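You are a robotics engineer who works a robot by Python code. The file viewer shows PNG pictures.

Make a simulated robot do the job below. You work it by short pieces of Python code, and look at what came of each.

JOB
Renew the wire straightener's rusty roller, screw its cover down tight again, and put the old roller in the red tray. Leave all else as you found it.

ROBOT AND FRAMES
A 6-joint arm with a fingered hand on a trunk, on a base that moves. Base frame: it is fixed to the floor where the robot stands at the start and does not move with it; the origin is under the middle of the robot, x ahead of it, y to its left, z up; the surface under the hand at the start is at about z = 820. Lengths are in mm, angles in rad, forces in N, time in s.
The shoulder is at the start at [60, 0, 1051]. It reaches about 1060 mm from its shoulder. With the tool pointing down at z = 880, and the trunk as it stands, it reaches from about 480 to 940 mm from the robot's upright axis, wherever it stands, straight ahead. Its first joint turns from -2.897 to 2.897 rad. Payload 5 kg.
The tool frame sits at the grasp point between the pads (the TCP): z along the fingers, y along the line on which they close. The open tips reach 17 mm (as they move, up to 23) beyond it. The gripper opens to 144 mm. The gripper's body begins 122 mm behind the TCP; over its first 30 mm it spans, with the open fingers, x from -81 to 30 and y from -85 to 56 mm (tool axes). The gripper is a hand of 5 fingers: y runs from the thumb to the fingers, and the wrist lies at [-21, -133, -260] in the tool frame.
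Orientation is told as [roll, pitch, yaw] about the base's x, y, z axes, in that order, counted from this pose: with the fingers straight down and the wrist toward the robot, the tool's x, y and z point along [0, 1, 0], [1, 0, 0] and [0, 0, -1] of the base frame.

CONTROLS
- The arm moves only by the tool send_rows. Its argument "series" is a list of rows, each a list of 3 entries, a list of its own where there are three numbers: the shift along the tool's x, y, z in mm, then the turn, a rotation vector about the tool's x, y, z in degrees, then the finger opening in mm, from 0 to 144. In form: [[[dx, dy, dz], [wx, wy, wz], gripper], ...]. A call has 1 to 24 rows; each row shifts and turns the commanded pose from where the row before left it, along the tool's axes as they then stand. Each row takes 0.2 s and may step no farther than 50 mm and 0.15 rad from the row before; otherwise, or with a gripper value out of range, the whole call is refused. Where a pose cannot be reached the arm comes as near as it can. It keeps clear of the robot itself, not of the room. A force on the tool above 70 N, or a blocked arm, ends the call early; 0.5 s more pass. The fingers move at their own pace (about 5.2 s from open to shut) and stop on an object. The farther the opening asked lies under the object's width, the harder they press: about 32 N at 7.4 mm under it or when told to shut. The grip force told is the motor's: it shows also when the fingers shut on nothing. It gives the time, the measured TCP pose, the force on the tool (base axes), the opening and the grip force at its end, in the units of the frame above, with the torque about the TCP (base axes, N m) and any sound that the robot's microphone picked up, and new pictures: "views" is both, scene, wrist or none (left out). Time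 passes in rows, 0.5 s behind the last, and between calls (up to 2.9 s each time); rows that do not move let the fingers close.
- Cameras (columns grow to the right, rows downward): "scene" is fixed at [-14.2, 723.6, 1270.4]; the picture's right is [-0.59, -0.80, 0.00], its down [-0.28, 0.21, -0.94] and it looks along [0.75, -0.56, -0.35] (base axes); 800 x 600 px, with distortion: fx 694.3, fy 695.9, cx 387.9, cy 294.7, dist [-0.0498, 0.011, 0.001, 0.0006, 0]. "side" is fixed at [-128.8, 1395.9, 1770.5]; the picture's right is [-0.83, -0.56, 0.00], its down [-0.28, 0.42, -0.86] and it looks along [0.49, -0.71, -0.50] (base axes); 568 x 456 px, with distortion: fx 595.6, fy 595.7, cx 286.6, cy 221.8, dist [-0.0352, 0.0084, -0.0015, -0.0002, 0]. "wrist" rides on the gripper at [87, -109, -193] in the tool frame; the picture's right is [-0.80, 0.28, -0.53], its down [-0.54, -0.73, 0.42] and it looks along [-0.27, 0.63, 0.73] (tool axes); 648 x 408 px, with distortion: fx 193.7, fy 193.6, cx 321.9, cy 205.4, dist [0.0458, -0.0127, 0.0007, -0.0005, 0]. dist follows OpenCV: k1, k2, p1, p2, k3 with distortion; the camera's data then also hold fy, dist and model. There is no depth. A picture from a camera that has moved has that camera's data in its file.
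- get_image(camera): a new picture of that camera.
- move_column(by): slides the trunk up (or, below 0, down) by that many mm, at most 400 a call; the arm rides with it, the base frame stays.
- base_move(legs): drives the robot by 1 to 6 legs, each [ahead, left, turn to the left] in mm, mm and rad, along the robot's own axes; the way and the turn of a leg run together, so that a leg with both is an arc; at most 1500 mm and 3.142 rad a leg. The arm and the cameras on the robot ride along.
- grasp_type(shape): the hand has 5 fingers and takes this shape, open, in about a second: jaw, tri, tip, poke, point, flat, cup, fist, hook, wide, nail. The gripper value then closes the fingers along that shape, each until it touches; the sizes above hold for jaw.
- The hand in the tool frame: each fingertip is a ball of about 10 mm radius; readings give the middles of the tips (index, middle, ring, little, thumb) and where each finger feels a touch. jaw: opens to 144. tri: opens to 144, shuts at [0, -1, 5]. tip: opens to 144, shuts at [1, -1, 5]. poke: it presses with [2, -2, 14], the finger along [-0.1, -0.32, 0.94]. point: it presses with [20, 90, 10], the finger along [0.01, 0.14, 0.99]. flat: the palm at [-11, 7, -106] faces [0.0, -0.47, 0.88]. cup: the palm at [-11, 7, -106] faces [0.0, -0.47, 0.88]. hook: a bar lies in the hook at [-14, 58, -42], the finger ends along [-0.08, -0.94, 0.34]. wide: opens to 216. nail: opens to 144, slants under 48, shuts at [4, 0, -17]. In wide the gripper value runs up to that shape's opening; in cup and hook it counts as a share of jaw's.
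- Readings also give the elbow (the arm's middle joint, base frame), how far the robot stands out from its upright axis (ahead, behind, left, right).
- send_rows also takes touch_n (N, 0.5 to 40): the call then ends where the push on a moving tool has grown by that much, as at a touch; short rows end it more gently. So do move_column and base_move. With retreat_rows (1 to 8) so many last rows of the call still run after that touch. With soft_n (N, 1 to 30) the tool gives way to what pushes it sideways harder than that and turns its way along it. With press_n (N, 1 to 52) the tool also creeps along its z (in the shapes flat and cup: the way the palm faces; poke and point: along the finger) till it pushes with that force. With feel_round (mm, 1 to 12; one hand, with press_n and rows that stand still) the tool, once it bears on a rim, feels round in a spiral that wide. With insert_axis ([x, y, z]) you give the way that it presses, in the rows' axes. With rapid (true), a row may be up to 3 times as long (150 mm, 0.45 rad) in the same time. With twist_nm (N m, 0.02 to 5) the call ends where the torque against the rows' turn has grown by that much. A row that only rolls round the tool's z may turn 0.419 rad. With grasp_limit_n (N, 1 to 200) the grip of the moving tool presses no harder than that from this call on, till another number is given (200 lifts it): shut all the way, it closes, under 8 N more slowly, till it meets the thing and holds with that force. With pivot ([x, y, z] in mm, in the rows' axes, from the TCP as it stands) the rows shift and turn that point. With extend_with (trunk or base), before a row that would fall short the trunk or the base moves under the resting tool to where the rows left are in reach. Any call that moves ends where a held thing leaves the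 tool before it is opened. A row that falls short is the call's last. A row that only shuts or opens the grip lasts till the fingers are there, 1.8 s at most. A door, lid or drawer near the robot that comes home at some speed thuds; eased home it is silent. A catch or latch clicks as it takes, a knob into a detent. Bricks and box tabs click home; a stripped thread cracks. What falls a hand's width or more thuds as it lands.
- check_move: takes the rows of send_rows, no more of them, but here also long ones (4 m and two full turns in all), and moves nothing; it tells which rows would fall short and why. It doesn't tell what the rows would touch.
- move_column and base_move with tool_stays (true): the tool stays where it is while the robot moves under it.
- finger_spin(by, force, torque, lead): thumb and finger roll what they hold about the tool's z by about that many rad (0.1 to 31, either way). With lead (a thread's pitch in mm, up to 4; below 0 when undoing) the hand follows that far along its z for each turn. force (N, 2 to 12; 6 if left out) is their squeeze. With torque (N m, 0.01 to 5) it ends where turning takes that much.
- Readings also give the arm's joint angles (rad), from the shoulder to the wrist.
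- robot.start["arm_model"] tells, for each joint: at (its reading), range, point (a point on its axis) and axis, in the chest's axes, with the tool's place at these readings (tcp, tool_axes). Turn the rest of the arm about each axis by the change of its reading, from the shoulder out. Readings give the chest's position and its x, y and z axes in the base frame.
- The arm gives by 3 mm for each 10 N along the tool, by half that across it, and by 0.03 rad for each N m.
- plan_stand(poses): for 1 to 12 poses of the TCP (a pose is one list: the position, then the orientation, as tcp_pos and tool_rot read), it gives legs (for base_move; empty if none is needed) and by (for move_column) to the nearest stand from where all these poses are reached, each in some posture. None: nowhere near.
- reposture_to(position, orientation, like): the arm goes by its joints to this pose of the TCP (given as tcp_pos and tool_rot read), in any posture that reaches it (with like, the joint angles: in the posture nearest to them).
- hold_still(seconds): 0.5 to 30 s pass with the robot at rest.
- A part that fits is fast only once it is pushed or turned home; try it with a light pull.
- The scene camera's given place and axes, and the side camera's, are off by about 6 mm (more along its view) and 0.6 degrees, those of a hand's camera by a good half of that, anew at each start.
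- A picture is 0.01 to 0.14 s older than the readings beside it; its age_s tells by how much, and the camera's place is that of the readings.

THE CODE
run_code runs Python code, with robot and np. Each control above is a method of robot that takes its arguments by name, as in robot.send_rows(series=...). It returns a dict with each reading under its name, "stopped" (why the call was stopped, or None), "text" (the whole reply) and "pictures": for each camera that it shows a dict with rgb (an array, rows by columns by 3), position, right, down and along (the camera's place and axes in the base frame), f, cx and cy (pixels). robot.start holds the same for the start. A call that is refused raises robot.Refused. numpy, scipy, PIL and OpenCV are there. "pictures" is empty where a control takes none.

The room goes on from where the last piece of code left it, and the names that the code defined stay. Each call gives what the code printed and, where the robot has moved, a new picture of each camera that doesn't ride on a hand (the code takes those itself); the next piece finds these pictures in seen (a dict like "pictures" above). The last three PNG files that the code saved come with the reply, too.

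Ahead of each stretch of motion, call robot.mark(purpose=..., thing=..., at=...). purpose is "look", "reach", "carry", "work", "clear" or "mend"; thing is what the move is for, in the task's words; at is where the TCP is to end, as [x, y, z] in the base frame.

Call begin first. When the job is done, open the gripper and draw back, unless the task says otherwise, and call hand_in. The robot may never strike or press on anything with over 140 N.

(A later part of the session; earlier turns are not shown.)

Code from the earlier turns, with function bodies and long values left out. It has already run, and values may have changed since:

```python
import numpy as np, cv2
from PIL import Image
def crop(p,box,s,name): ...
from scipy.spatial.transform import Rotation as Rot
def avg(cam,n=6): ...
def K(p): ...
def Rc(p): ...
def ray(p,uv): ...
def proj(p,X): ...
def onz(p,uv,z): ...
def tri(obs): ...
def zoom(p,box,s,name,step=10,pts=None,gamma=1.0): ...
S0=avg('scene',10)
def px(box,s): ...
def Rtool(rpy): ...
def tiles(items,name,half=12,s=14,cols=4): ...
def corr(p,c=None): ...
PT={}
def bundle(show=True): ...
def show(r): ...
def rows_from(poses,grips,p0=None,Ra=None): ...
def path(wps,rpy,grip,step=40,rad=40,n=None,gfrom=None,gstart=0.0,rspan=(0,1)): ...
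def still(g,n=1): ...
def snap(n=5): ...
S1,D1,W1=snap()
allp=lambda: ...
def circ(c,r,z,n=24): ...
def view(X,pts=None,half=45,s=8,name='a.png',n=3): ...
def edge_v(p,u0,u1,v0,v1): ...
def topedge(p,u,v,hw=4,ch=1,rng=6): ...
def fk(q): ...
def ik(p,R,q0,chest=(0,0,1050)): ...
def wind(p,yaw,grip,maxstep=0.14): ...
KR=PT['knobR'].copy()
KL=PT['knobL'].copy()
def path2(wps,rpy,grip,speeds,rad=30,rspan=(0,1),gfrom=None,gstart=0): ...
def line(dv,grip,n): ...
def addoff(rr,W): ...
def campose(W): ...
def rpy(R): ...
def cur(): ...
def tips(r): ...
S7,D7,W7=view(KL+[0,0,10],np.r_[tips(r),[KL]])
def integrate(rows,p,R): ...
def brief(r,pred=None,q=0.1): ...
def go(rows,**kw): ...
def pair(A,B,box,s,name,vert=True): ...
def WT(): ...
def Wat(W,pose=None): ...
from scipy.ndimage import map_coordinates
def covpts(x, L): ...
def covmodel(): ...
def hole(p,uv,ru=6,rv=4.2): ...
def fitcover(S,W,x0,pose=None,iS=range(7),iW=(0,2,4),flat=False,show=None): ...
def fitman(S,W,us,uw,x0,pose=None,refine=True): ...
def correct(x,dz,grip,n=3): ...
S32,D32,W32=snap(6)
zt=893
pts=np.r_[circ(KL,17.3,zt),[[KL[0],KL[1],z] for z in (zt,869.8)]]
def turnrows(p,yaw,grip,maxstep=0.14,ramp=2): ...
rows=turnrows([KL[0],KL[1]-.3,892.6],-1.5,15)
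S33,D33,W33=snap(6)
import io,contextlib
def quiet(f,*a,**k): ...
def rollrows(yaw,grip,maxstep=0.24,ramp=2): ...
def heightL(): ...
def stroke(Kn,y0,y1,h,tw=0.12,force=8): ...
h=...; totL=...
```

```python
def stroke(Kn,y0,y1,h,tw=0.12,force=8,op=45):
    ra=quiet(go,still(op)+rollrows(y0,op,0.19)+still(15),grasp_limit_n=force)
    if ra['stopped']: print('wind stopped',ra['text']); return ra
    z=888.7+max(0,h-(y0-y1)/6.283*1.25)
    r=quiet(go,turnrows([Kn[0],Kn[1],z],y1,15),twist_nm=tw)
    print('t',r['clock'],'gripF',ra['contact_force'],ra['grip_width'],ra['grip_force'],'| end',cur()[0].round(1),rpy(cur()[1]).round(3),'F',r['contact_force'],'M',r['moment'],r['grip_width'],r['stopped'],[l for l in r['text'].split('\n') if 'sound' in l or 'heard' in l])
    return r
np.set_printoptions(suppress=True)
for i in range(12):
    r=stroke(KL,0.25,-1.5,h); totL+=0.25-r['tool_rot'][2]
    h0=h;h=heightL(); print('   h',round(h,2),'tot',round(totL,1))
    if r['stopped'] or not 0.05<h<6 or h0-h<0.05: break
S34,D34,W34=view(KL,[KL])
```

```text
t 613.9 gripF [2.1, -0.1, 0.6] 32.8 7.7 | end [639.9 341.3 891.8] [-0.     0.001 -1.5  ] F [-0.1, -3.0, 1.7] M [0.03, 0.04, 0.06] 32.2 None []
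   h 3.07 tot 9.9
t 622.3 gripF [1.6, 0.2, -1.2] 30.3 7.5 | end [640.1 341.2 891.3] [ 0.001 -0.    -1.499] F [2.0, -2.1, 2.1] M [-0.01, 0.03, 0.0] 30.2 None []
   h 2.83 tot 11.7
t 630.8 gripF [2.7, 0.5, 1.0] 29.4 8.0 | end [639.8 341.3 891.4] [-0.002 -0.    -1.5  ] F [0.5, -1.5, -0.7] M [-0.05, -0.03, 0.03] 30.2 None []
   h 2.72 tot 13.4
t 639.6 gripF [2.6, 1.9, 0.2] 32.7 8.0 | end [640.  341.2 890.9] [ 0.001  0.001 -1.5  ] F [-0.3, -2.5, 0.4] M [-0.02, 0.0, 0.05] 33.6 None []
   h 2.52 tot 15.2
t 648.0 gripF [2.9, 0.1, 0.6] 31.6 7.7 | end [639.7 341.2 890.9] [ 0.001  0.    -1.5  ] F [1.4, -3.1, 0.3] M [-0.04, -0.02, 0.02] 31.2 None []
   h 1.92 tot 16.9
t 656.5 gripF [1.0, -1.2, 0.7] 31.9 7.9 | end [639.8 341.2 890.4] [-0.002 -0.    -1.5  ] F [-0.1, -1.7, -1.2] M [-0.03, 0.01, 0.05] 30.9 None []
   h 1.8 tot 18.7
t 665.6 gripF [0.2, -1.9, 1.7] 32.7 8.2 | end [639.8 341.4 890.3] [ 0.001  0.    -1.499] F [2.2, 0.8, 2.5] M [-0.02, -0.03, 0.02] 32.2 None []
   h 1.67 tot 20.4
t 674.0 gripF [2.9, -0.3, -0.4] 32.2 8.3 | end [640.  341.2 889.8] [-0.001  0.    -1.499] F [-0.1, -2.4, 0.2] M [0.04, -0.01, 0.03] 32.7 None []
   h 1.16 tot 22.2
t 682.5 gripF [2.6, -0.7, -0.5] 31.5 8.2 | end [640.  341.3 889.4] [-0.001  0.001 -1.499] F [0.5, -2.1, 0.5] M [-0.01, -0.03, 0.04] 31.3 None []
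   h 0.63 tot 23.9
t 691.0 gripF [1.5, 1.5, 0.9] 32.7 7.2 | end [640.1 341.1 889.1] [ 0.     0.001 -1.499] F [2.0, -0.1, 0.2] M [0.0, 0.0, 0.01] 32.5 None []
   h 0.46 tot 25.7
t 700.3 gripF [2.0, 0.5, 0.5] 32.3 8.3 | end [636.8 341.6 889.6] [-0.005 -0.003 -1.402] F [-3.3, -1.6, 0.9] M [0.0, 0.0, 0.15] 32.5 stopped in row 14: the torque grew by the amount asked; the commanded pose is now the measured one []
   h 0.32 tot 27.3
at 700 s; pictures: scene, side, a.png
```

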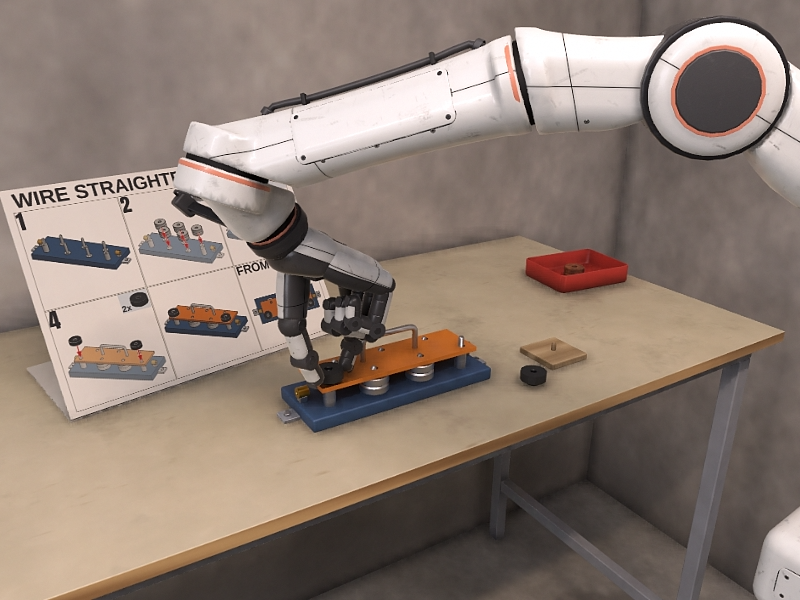

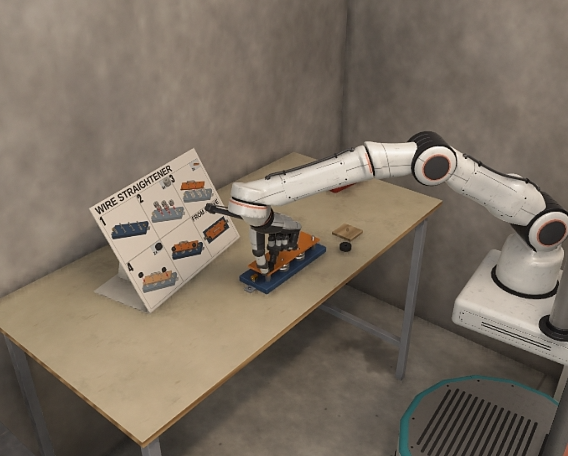

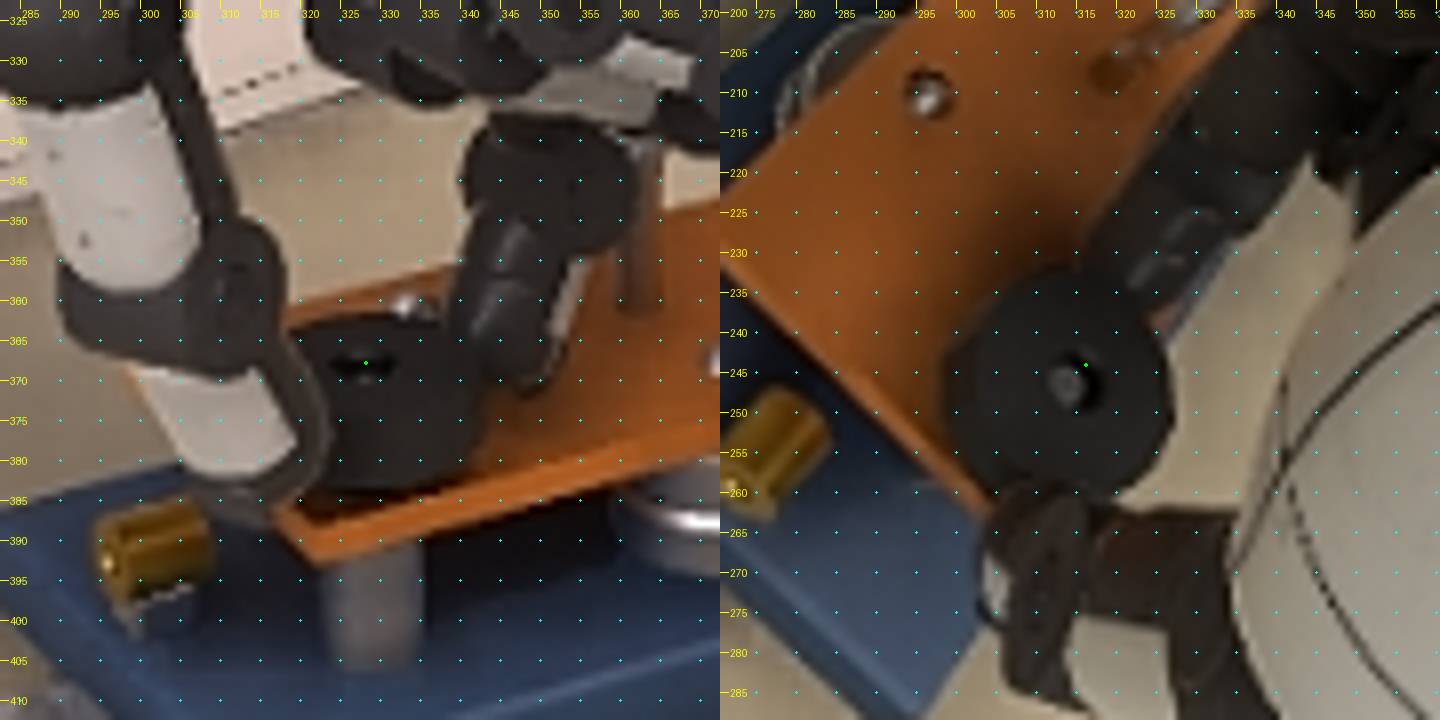

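```python
def facets(Kn,imgs,name):
    out=[]
    for p in imgs:
        c=corr(p) if p['cam']=='S' else p['fixed']
        az=np.arctan2(*(c['position']-Kn)[1::-1]); a=np.radians(np.arange(60,240.1,.125)); zz=np.linspace(886.5,877,60)
        X=np.array([[Kn[0]+17*np.cos(a),Kn[1]+17*np.sin(a),np.full(len(a),z)] for z in zz]).transpose(0,2,1).reshape(-1,3)
        uv=proj(c,X); v=map_coordinates(p['f32'] if 'f32' in p else p['rgb'].astype(float).mean(2),[uv[:,1],uv[:,0]],order=1).reshape(len(zz),-1)
        m=np.median(v[20:40,500:900]); im=np.clip((v-m)*16+128,0,255).astype(np.uint8); im[:5,::80]=255; out+= [im,np.zeros((6,im.shape[1]),np.uint8)]
    Image.fromarray(np.concatenate(out)).save(name)
def avgf(n=12):
    ims=[robot.get_image(camera='scene')['pictures']['scene'] for i in range(n)]
    p=dict(ims[0]);m=np.mean([i['rgb'].astype(float) for i in ims],0);p['f32']=m.mean(2);p['rgb']=m.round().astype(np.uint8);p['cam']='S';return p
FA=[S7,avgf()]
r=go(still(45)+turnrows([KL[0]+.3,KL[1]-.3,888.6],-0.6,45)+still(15),grasp_limit_n=24)
Wg=avg('wrist',6)
r=go(turnrows([KL[0]+.3,KL[1]-.3,888.6],-1.5,15,maxstep=0.045),twist_nm=0.4)
FA.append(avgf()); Wt=avg('wrist',6)
facets(KL,FA,'b.png')
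tiles([(FA[-1],(328,365)),(Wg,(316,247)),(Wt,(316,247))],'a.png',half=30,s=10,cols=3)
```

```text
clock: 704.6 | tcp_pos: [640.3, 341.8, 887.3] | tool_rot: [0.004, 0.003, -0.602] | contact_force: [-1.6, 1.7, -0.3] | moment: [0.02, -0.02, 0.14] | grip_width: 31.8 | grip_force: 24.3 | shape: tip | touch: [[-1.1, 16.9, 5.4], -, -, -, [-0.2, -18.0, 3.6]] | joint angles: [-0.714, 0.593, 0.0, 1.501, -1.08, 1.18, 1.398] | joints allow a turn about the tool's z of: [1.047, -0.873] | tips [0.3, 24.8, 4.3] [-11.7, -5.3, -76.5] [-1.4, -25.8, 4.1] 
  meas [640.3 341.2 888.2] POSE [640.3 341.  888.4] [ 0.002  0.001 -0.601]
clock: 713.2 | tcp_pos: [642.2, 343.1, 888.6] | tool_rot: [0.004, -0.003, -1.485] | contact_force: [0.2, 2.2, 0.0] | moment: [-0.03, -0.01, 0.45] | grip_width: 29.3 | grip_force: 24.0 | shape: tip | touch: [[0.6, 17.4, 4.5], -, -, -, [0.2, -19.2, 3.9]] | joint angles: [-0.712, 0.977, 0.0, 0.846, -1.246, 2.117, 1.503] | joints allow a turn about the tool's z of: [0.175, -1.745] | tips [1.8, 23.3, 5.5] [-11.8, -3.2, -82.6] [-1.4, -25.8, 4.1] 
  meas [642.1 342.1 888.7] POSE [640.9 341.2 888.6] [ 0.001 -0.001 -1.495]
at 713 s; pictures: scene, side, b.png, a.png
```

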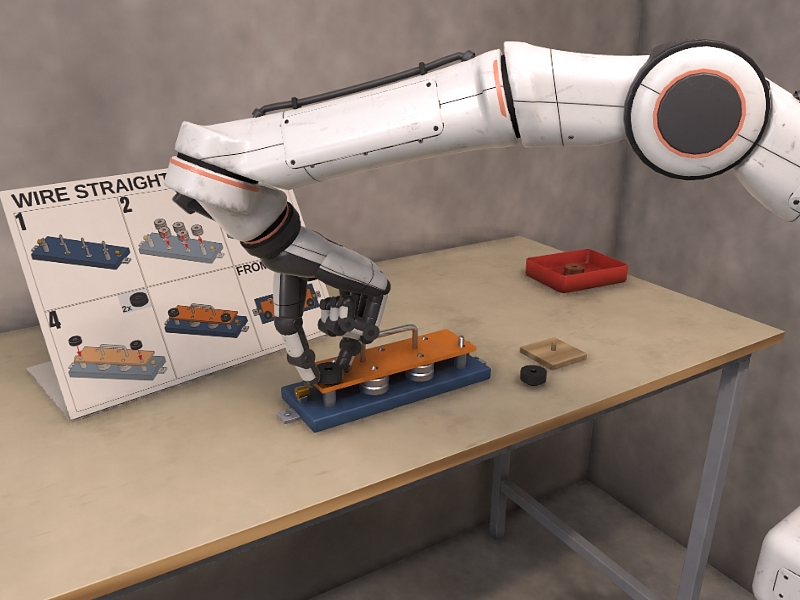

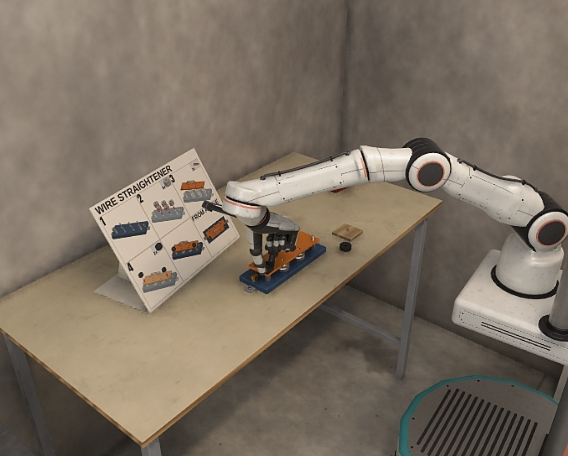

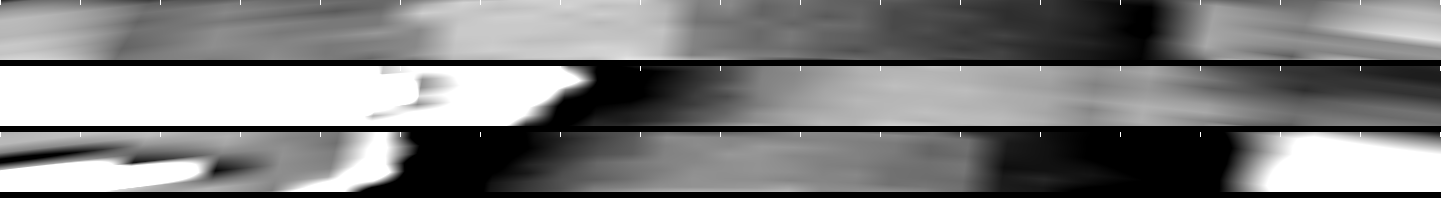

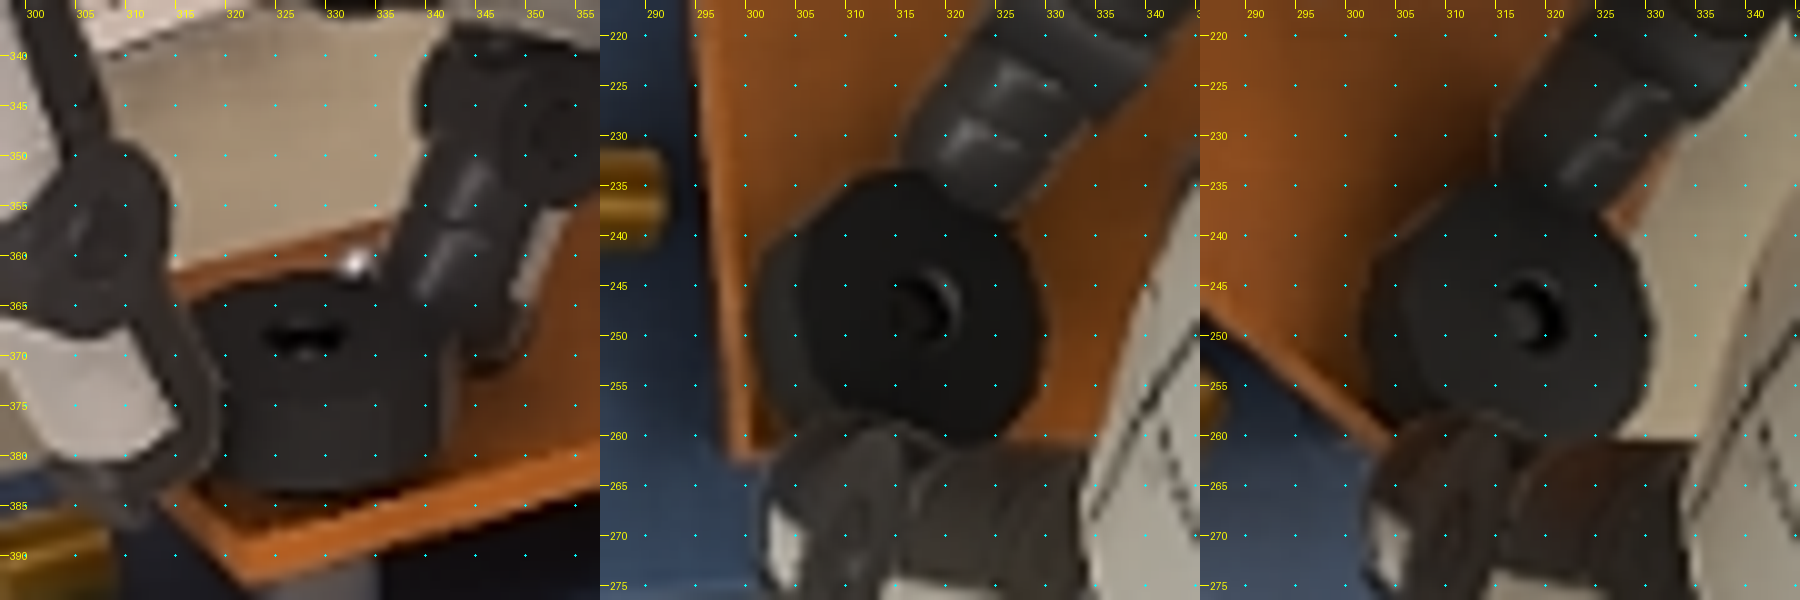

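```python
for nme,p in [('S0',S0),('S1',S1),('S7',S7),('S34',FA[1]),('now',FA[2])]:
    a=p['rgb'].astype(float)
    print(nme,a[356:366,324:329,0].mean(1).round(0),a[364:373,326:331].mean((1,2)).round(0),a[381:388,326:331,0].mean(1).round(0))
def polyphase(W,pose,Kn,zt=888):
    c=Wat(W,pose); a=np.radians(np.arange(0,360,2.)); rr=np.linspace(13,22,91)
    X=np.array([[Kn[0]+r_*np.cos(a),Kn[1]+r_*np.sin(a),np.full(len(a),zt)] for r_ in rr]).transpose(0,2,1).reshape(-1,3)
    uv=proj(c,X); v=map_coordinates(W['rgb'][...,0].astype(float),[uv[:,1],uv[:,0]],order=3).reshape(len(rr),-1)
    return np.array(Image.fromarray(np.clip(v*2,0,255).astype(np.uint8)).resize((1440,270),Image.BICUBIC))
ims=[polyphase(W34,(np.array([638.5,341.6,889]),Rtool([-.005,-.003,-1.402])),KL),polyphase(Wg,(np.array([640.3,341,888.4]),Rtool([.002,.001,-.601])),KL),polyphase(Wt,(cur()[0],Rtool([.002,-.002,-1.485])),KL)]
for im in ims: im[:10,::40]=255
Image.fromarray(np.concatenate(ims)).save('a.png')
```

```text
S0 [189. 193. 202. 201. 200. 204.  89.  57.  54.  51.] [50. 48. 68. 66. 14. 22. 47. 51. 50.] [ 51.  52.  57.  22.  65.  79. 144.]
S1 [189. 193. 202. 201. 199. 203.  89.  57.  54.  51.] [50. 48. 68. 65. 14. 22. 47. 51. 50.] [ 51.  52.  57.  22.  65.  79. 144.]
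S7 [161. 163. 168. 161. 143. 144.  65.  44.  42.  41.] [38. 38. 42. 36.  7. 13. 39. 42. 41.] [ 48.  49.  53.  22.  75.  79. 109.]
S34 [164. 167. 169. 139. 122. 126.  66.  40.  38.  36.] [34. 33. 37. 37.  9. 15. 39. 35. 35.] [ 35.  35.  39.  14.  34.  48. 116.]
now [165. 168. 169. 139. 121. 124.  69.  39.  37.  36.] [33. 33. 35. 34.  4. 10. 38. 37. 37.] [ 45.  46.  51.  24.  52.  70. 134.]
at 713 s; pictures: a.png
```

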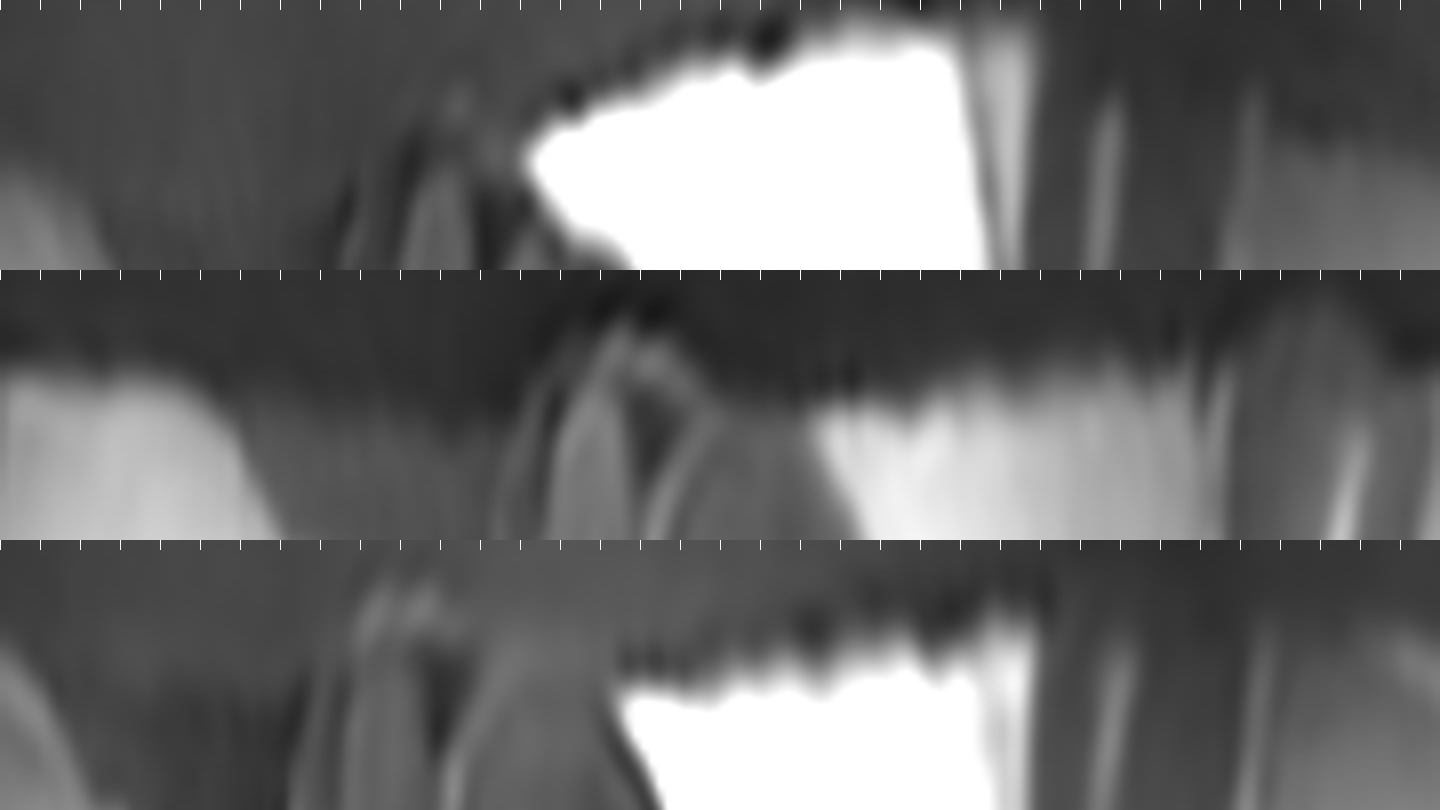

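```python
poseT=(cur()[0].copy(),Rtool([.002,-.002,-1.485]))
r=go([[[0,0,0],[0,0,2.0],15.]]*4+still(15,3),twist_nm=0.2)
FA.append(avgf()); Wu=avg('wrist',8)
facets(KL,FA,'b.png')
ims=[polyphase(Wt,poseT,KL),polyphase(Wu,(cur()[0],Rtool(r['tool_rot'])),KL),polyphase(W7,(np.array([638.9,342.0,915.9]),Rtool([.002,.001,-1.497])),KL)]
for im in ims: im[:10,::40]=255
Image.fromarray(np.concatenate(ims)).save('c.png')
tiles([(FA[-2],(328,365)),(FA[-1],(328,365)),(Wt,(316,247)),(Wu,(316,247))],'a.png',half=25,s=12,cols=2)
```

```text
clock: 715.4 | tcp_pos: [642.3, 341.8, 889.5] | tool_rot: [0.003, -0.002, -1.623] | contact_force: [0.8, 2.5, -0.1] | mean force: [0.55, 1.18, -0.05] | moment: [-0.05, 0.0, 0.49] | grip_width: 29.3 | grip_force: 24.0 | shape: tip | touch: [[-0.8, 18.1, 4.8], -, -, -, [-1.3, -18.5, 3.8]] | joint angles: [-0.698, 1.059, 0.0, 0.702, -1.316, 2.302, 1.464] | joints allow a turn about the tool's z of: [0.175, -1.92] | tips [1.8, 23.3, 5.5] [-11.8, -3.2, -82.6] [-2.5, -26.3, 4.2] 
  meas [641.8 341.7 889.8] POSE [641.2 341.4 889. ] [ 0.002 -0.001 -1.631]
at 715 s; pictures: scene, side, b.png, c.png, a.png
```

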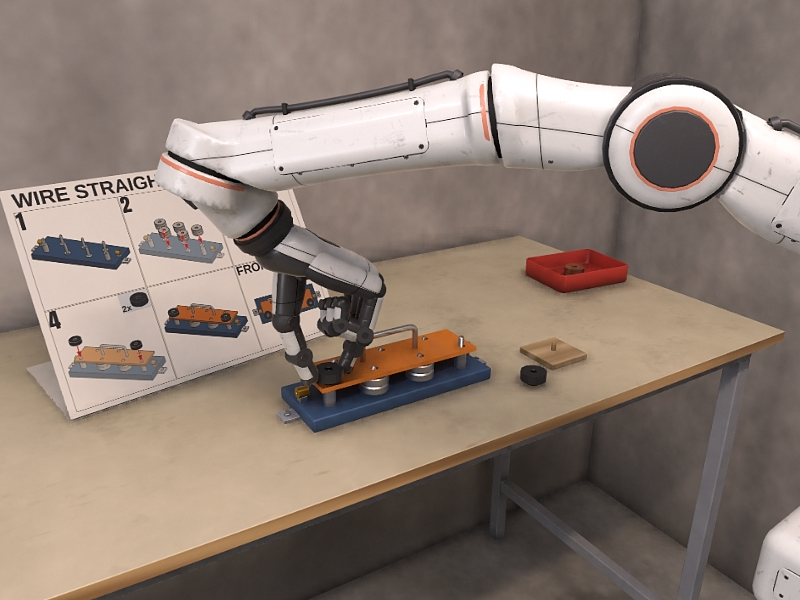

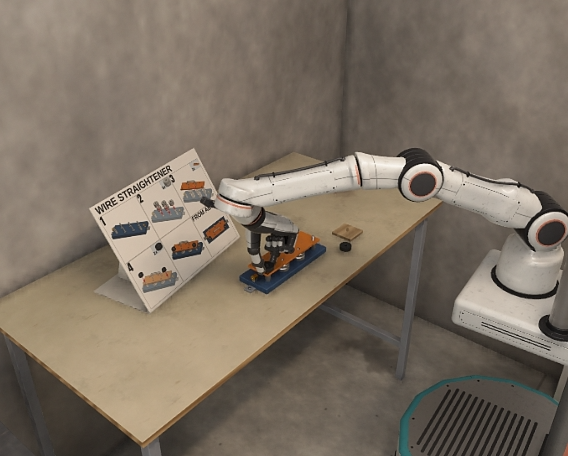

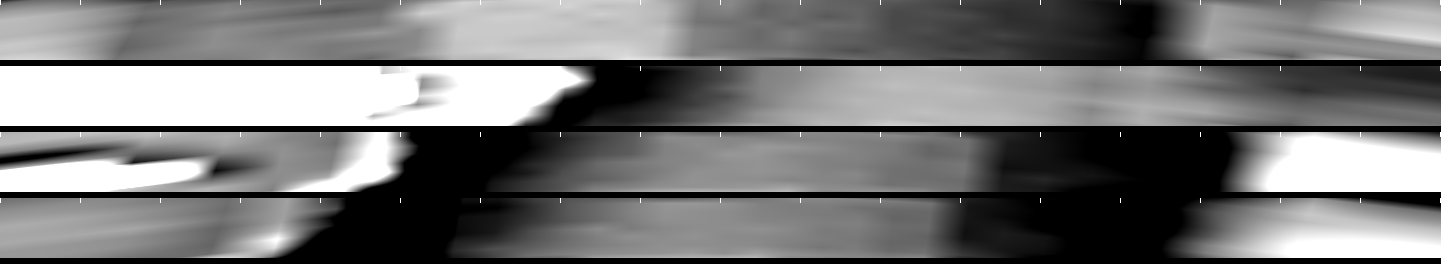

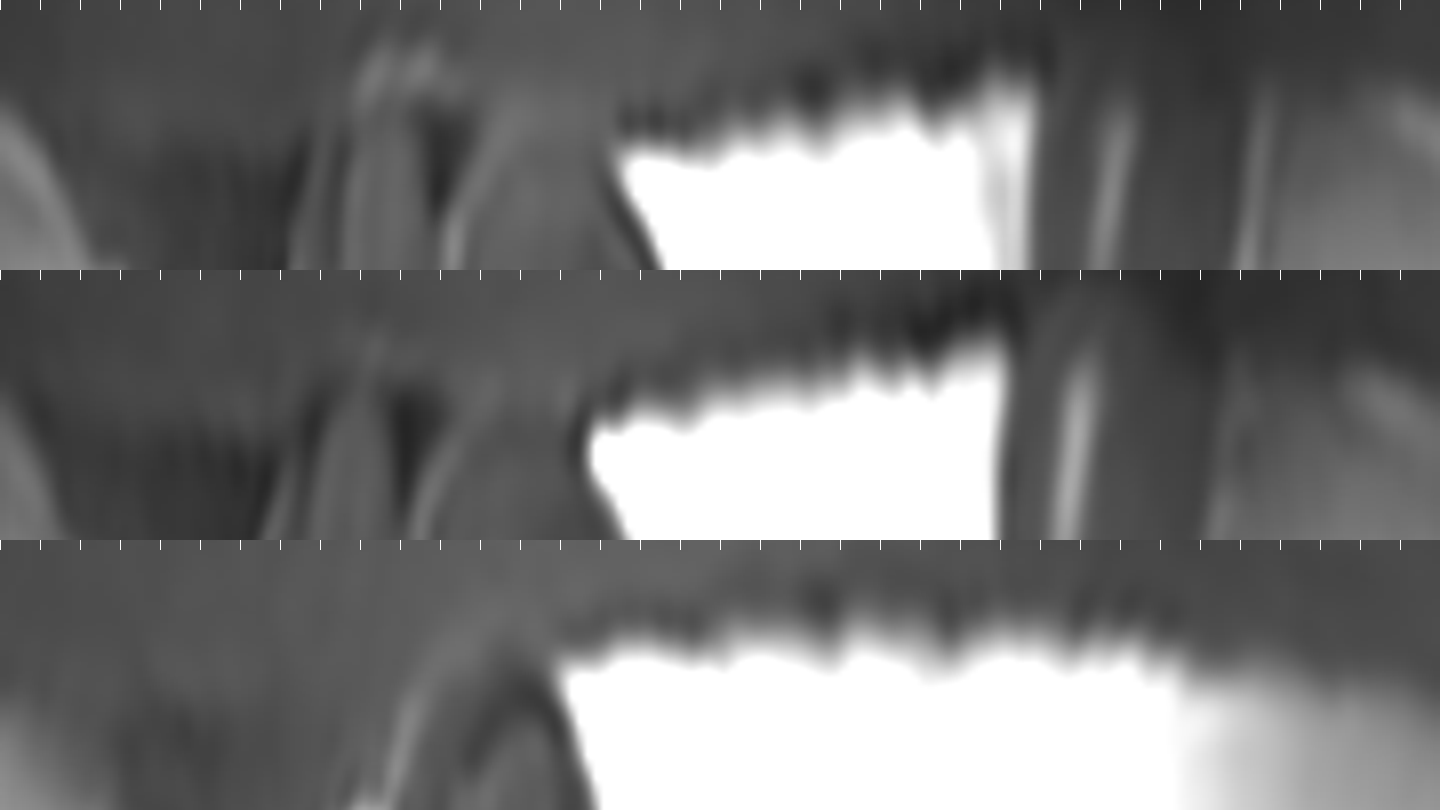

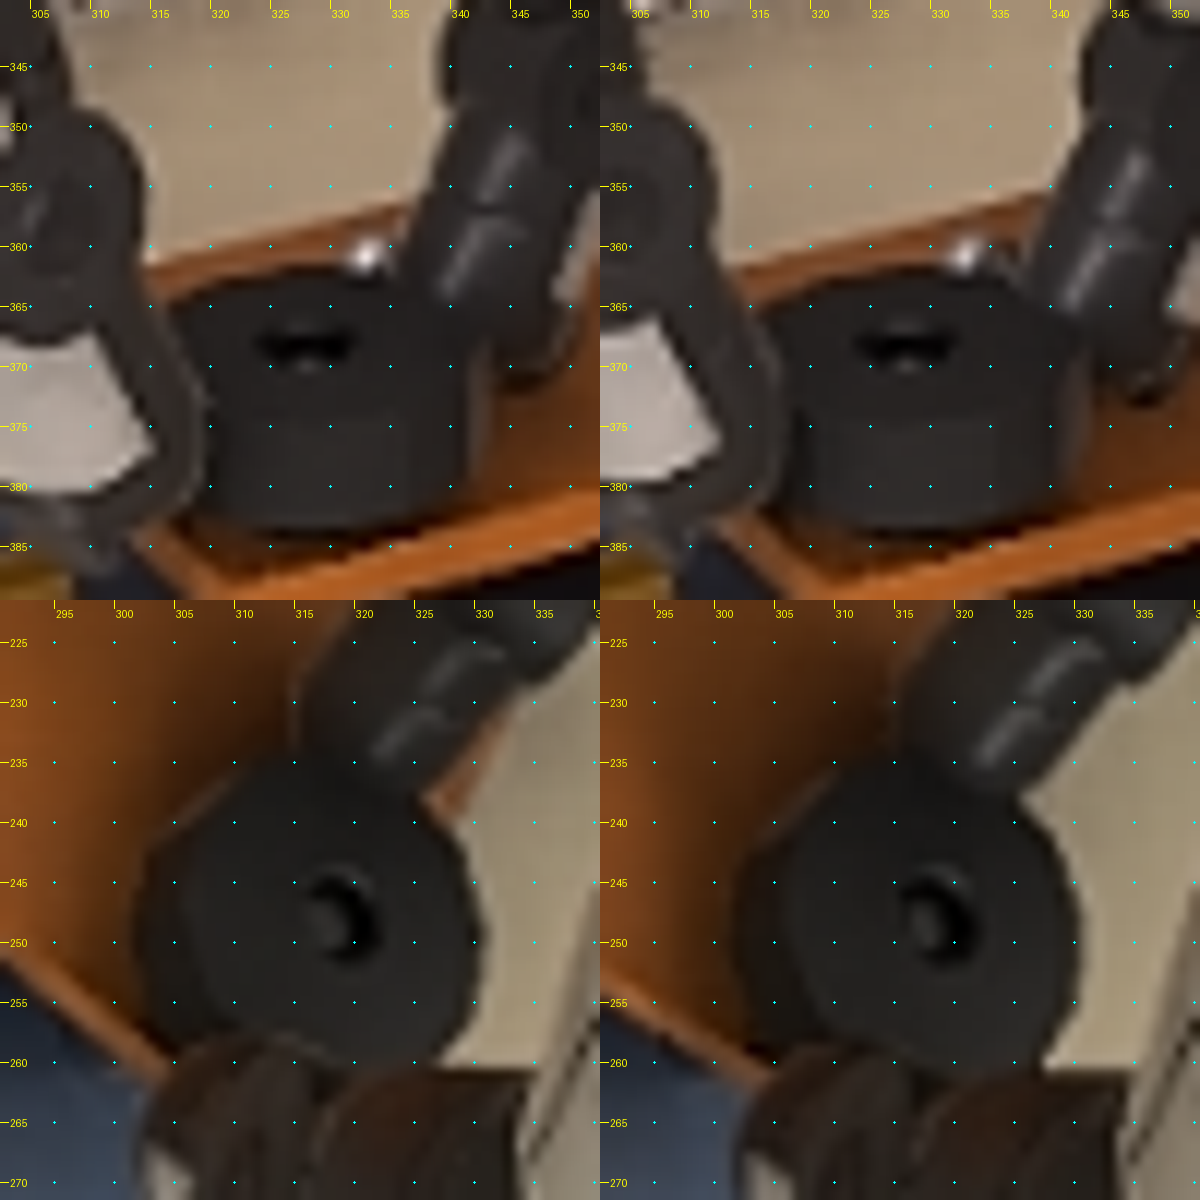

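```python
robot.mark(purpose='clear',thing='left cover knob',at=cur()[0].round(0).tolist())
r=go(still(45))
kr=np.array([554.3,70.4,839])
robot.mark(purpose='reach',thing='right cover knob',at=kr.round(0).tolist())
p0,_=cur()
r=go(path2([p0+[0,0,62],[kr[0]+2,kr[1]+10,935],[kr[0],kr[1],866]],[0,0,-0.4],46,(8,38,6),rad=[26,40],rspan=(.1,.9)))
S35,D35,W35=snap(5)
pts=np.r_[circ(kr,17.3,kr[2]),[kr]]
tiles([(S35,proj(corr(S35),kr)[0],proj(corr(S35),pts)),(W35,proj(Wat(W35),kr)[0],proj(Wat(W35),pts))],'a.png',half=22,s=16,cols=2)
```

```text
clock: 716.9 | tcp_pos: [642.3, 339.4, 888.6] | tool_rot: [0.002, -0.002, -1.639] | contact_force: [-0.1, 0.0, 0.7] | mean force: [0.17, 0.68, 0.04] | moment: [-0.02, 0.03, 0.04] | grip_width: 47.1 | grip_force: 0.1 | shape: tip | joint angles: [-0.695, 1.061, 0.0, 0.698, -1.318, 2.313, 1.468] | joints allow a turn about the tool's z of: [0.175, -1.92] | tips [-0.5, 31.7, 5.2] [-13.5, -5.3, -70.1] [-0.6, -34.7, 3.7] 
  meas [642.1 340.3 888.6] POSE [641.4 341.1 888.9] [ 0.002 -0.001 -1.633]
clock: 721.3 | tcp_pos: [554.8, 70.2, 865.5] | tool_rot: [0.003, 0.002, -0.407] | contact_force: [0.3, 0.4, 0.0] | moment: [0.0, 0.01, -0.01] | grip_width: 48.3 | grip_force: 0.1 | shape: tip | joint angles: [-0.274, 0.082, 0.0, 2.309, -1.208, 0.511, 1.482] | joints allow a turn about the tool's z of: [3.316, -0.349] | tips [-0.2, 32.3, 6.2] [-12.7, -5.2, -66.6] [-0.6, -34.7, 3.7] 
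  meas [554.1  70.2 865.5] POSE [554.2  70.3 865.7] [ 0.002  0.001 -0.404]
at 721 s; pictures: scene, side, a.png
```

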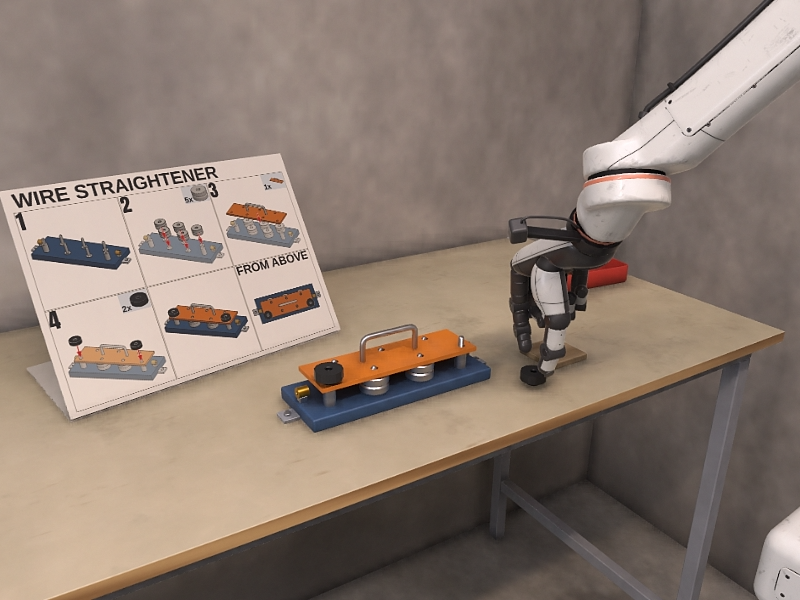

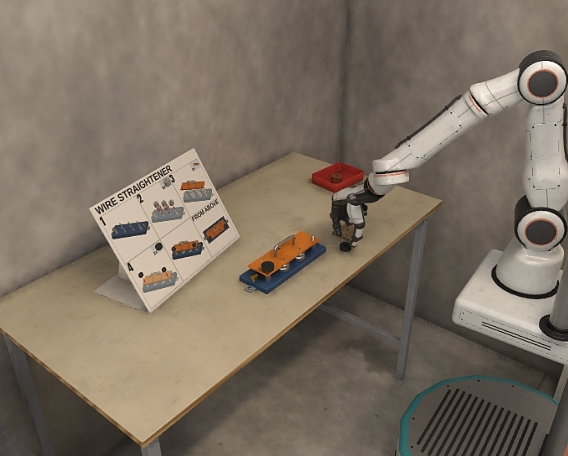

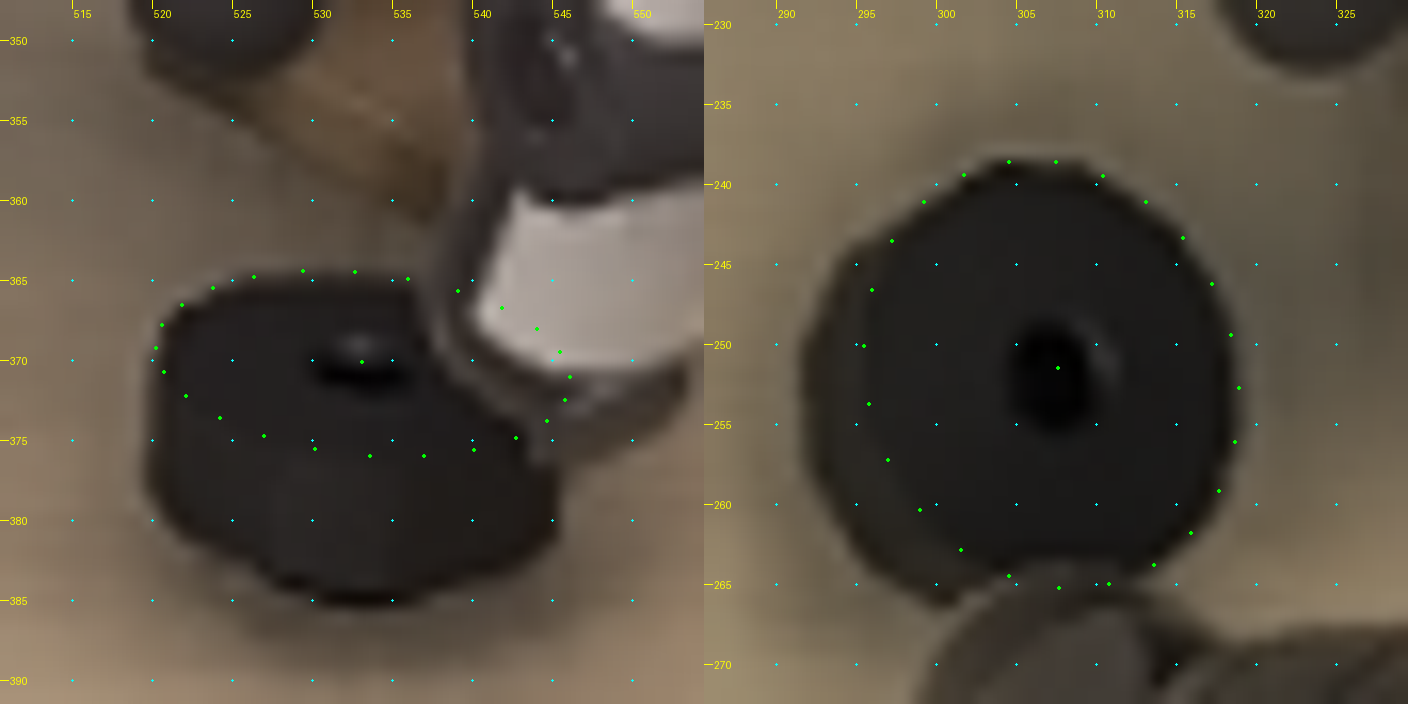

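```python
r=go(path2([[554.7,70.3,840.0]],[0,0,-0.4],46,(6,10,3)),grasp_limit_n=8)
if np.linalg.norm(r['contact_force'])<4:
    r=go(still(15,2),grasp_limit_n=8)
    S36,D36,W36=snap(5); zg=cur()[0][2]
    robot.mark(purpose='carry',thing='right cover knob',at=[623,142,894])
    p0,_=cur()
    r=go(path2([p0+[0,0,82],[KR[0],KR[1],925],[KR[0]+.5,KR[1],907.5]],[0,0,-0.1],15,(6,28,3),rad=[35,15],rspan=(.1,.85)))
    S37,D37,W37=snap(8)
    zt=cur()[0][2]-(zg-839)
    pts=np.r_[circ(KR,17.3,zt),[[KR[0],KR[1],z] for z in (zt,884,869.8)]]
    tiles([(S37,proj(corr(S37),KR+[0,0,5])[0],proj(corr(S37),pts)),(W37,(310,238),proj(Wat(W37),np.r_[pts,[PT['pinFR']]])),(W36,(310,238))],'a.png',half=27,s=11,cols=3)
```

```text
clock: 722.5 | tcp_pos: [554.4, 69.5, 841.4] | tool_rot: [-0.002, -0.002, -0.4] | contact_force: [0.2, -0.3, 0.4] | moment: [0.03, 0.02, 0.02] | grip_width: 48.3 | grip_force: 0.0 | shape: tip | joint angles: [-0.272, 0.138, 0.0, 2.323, -1.347, 0.475, 1.644] | joints allow a turn about the tool's z of: [3.142, -0.349] | tips [-0.2, 32.3, 6.2] [-12.7, -5.2, -66.6] [-0.6, -34.7, 3.7] 
  meas [554.1  69.7 841.2] POSE [554.5  70.1 840.5] [-0.001 -0.001 -0.4  ]
clock: 724.0 | tcp_pos: [554.4, 69.5, 841.3] | tool_rot: [-0.004, -0.002, -0.4] | contact_force: [-0.2, -0.9, -0.6] | mean force: [0.01, -0.02, 0.33] | moment: [0.01, -0.04, 0.01] | grip_width: 33.4 | grip_force: 8.2 | shape: tip | touch: [[1.6, 16.0, 4.2], -, -, -, [0.1, -19.1, 3.9]] | joint angles: [-0.272, 0.14, 0.0, 2.323, -1.349, 0.476, 1.646] | joints allow a turn about the tool's z of: [3.142, -0.349] | tips [0.2, 23.5, 4.9] [-12.4, -3.6, -76.5] [0.5, -28.3, 4.8] 
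  meas [554.1  69.7 841.1] POSE [554.3  70.  840.7] [-0.001 -0.001 -0.4  ]
clock: 726.8 | tcp_pos: [624.3, 140.5, 907.1] | tool_rot: [-0.001, -0.002, -0.102] | contact_force: [-0.8, 0.5, -0.3] | moment: [0.02, -0.01, -0.04] | grip_width: 33.4 | grip_force: 8.3 | shape: tip | touch: [[0.1, 16.1, 4.9], -, -, -, [0.3, -19.3, 3.4]] | joint angles: [-0.302, 0.182, 0.0, 2.058, -0.813, 0.438, 0.883] | joints allow a turn about the tool's z of: [3.491, 0.0] | tips [0.2, 23.5, 4.9] [-11.4, -4.6, -83.3] [0.5, -28.3, 4.8] 
  meas [624.2 141.  906.6] POSE [623.9 141.6 907.1] [-0.001 -0.001 -0.101]
at 727 s; pictures: scene, side, a.png
```

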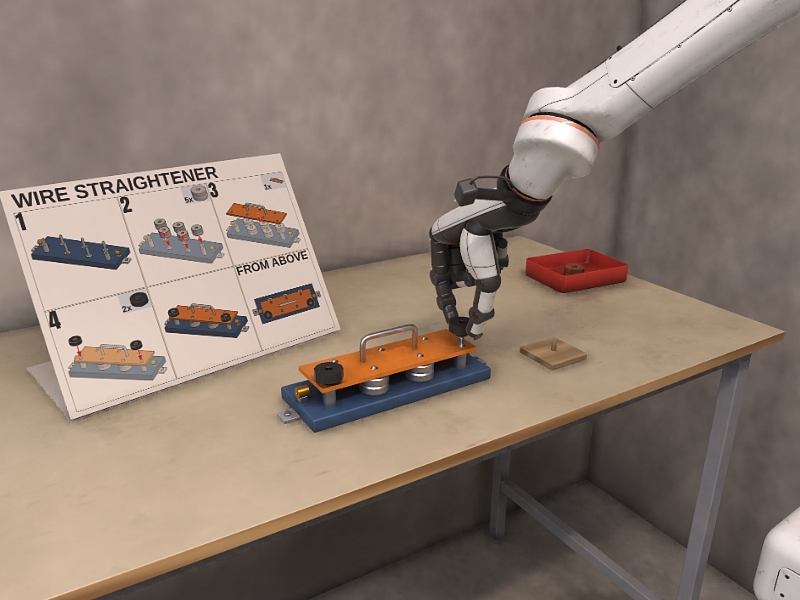

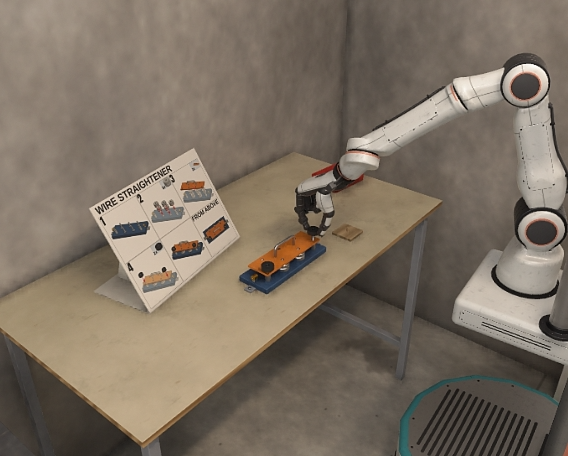

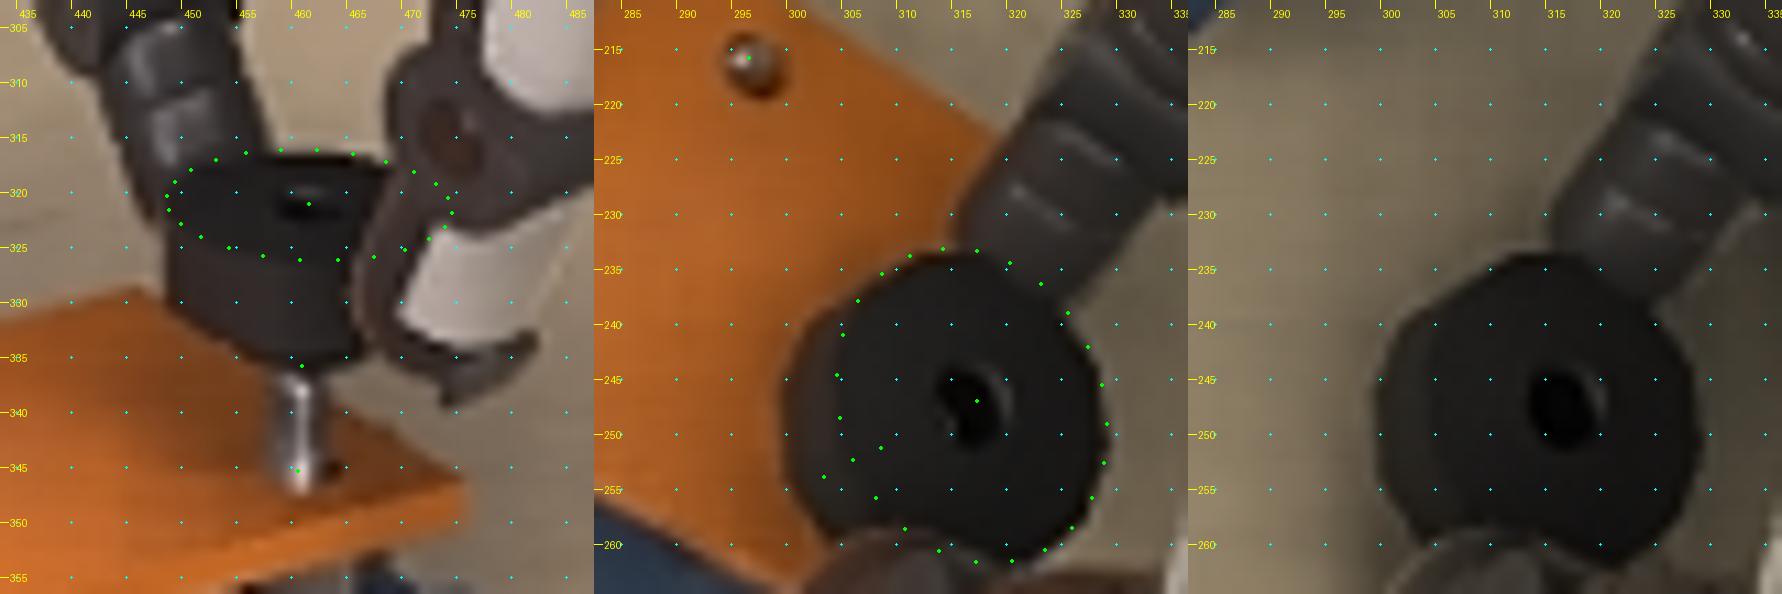

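```python
r=go(line([0.1,0.1,-2],15,1)+line([0,0,-14],15,10),touch_n=3.5)
if r['stopped'] and cur()[0][2]<896.5:
    robot.mark(purpose='work',thing='right cover knob (screw down)',at=[623,142,889])
    rows=turnrows([KR[0],KR[1],cur()[0][2]-1.3],-2.6,15); print(len(rows),robot.check_move(series=rows)['text'][:60])
    r=go(rows,twist_nm=0.15,grasp_limit_n=8)
S38,D38,W38=view(KR,[KR],n=5)
print(topedge(S0,461,327,rng=4),topedge(S38,461,324,rng=4))
```

```text
clock: 729.8 | tcp_pos: [625.6, 141.8, 894.6] | tool_rot: [-0.003, -0.002, -0.103] | contact_force: [-1.0, -0.9, 1.5] | moment: [0.0, 0.02, -0.02] | grip_width: 33.4 | grip_force: 7.8 | shape: tip | touch: [[0.5, 15.8, 5.7], -, -, -, [0.1, -18.7, 4.7]] | joint angles: [-0.302, 0.204, 0.0, 2.066, -0.862, 0.41, 0.949] | joints allow a turn about the tool's z of: [3.491, 0.0] | stopped in row 11: the force on the tool changed by as much as was asked; the commanded pose now lies on the row's line, as far along as the tool got | tips [0.2, 23.5, 4.9] [-11.4, -4.6, -83.3] [-0.9, -26.6, 3.3] 
  meas [625.8 142.1 893.9] POSE [625.8 142.1 893.9] [-0.002 -0.003 -0.102]
20 every row is in reach
fingertips at the last pose, as now be
clock: 734.0 | tcp_pos: [621.8, 143.2, 893.4] | tool_rot: [0.001, 0.001, -2.597] | contact_force: [2.1, 0.9, 1.8] | moment: [0.02, -0.01, 0.02] | grip_width: 33.7 | grip_force: 7.7 | shape: tip | touch: [[-0.4, 16.1, 5.0], -, -, -, [1.5, -18.2, 2.7]] | joint angles: [-0.333, 0.89, 0.0, 0.993, -1.059, 2.421, 2.002] | joints allow a turn about the tool's z of: [1.047, -2.618] | tips [0.2, 23.5, 4.9] [-12.1, -4.1, -83.3] [1.2, -27.0, 3.1] 
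  meas [622.3 143.1 893.1] POSE [622.7 142.6 892.9] [ 0.     0.001 -2.598]
328.35815402038503 325.0447198275862
at 734 s; pictures: scene, side, a.png
```

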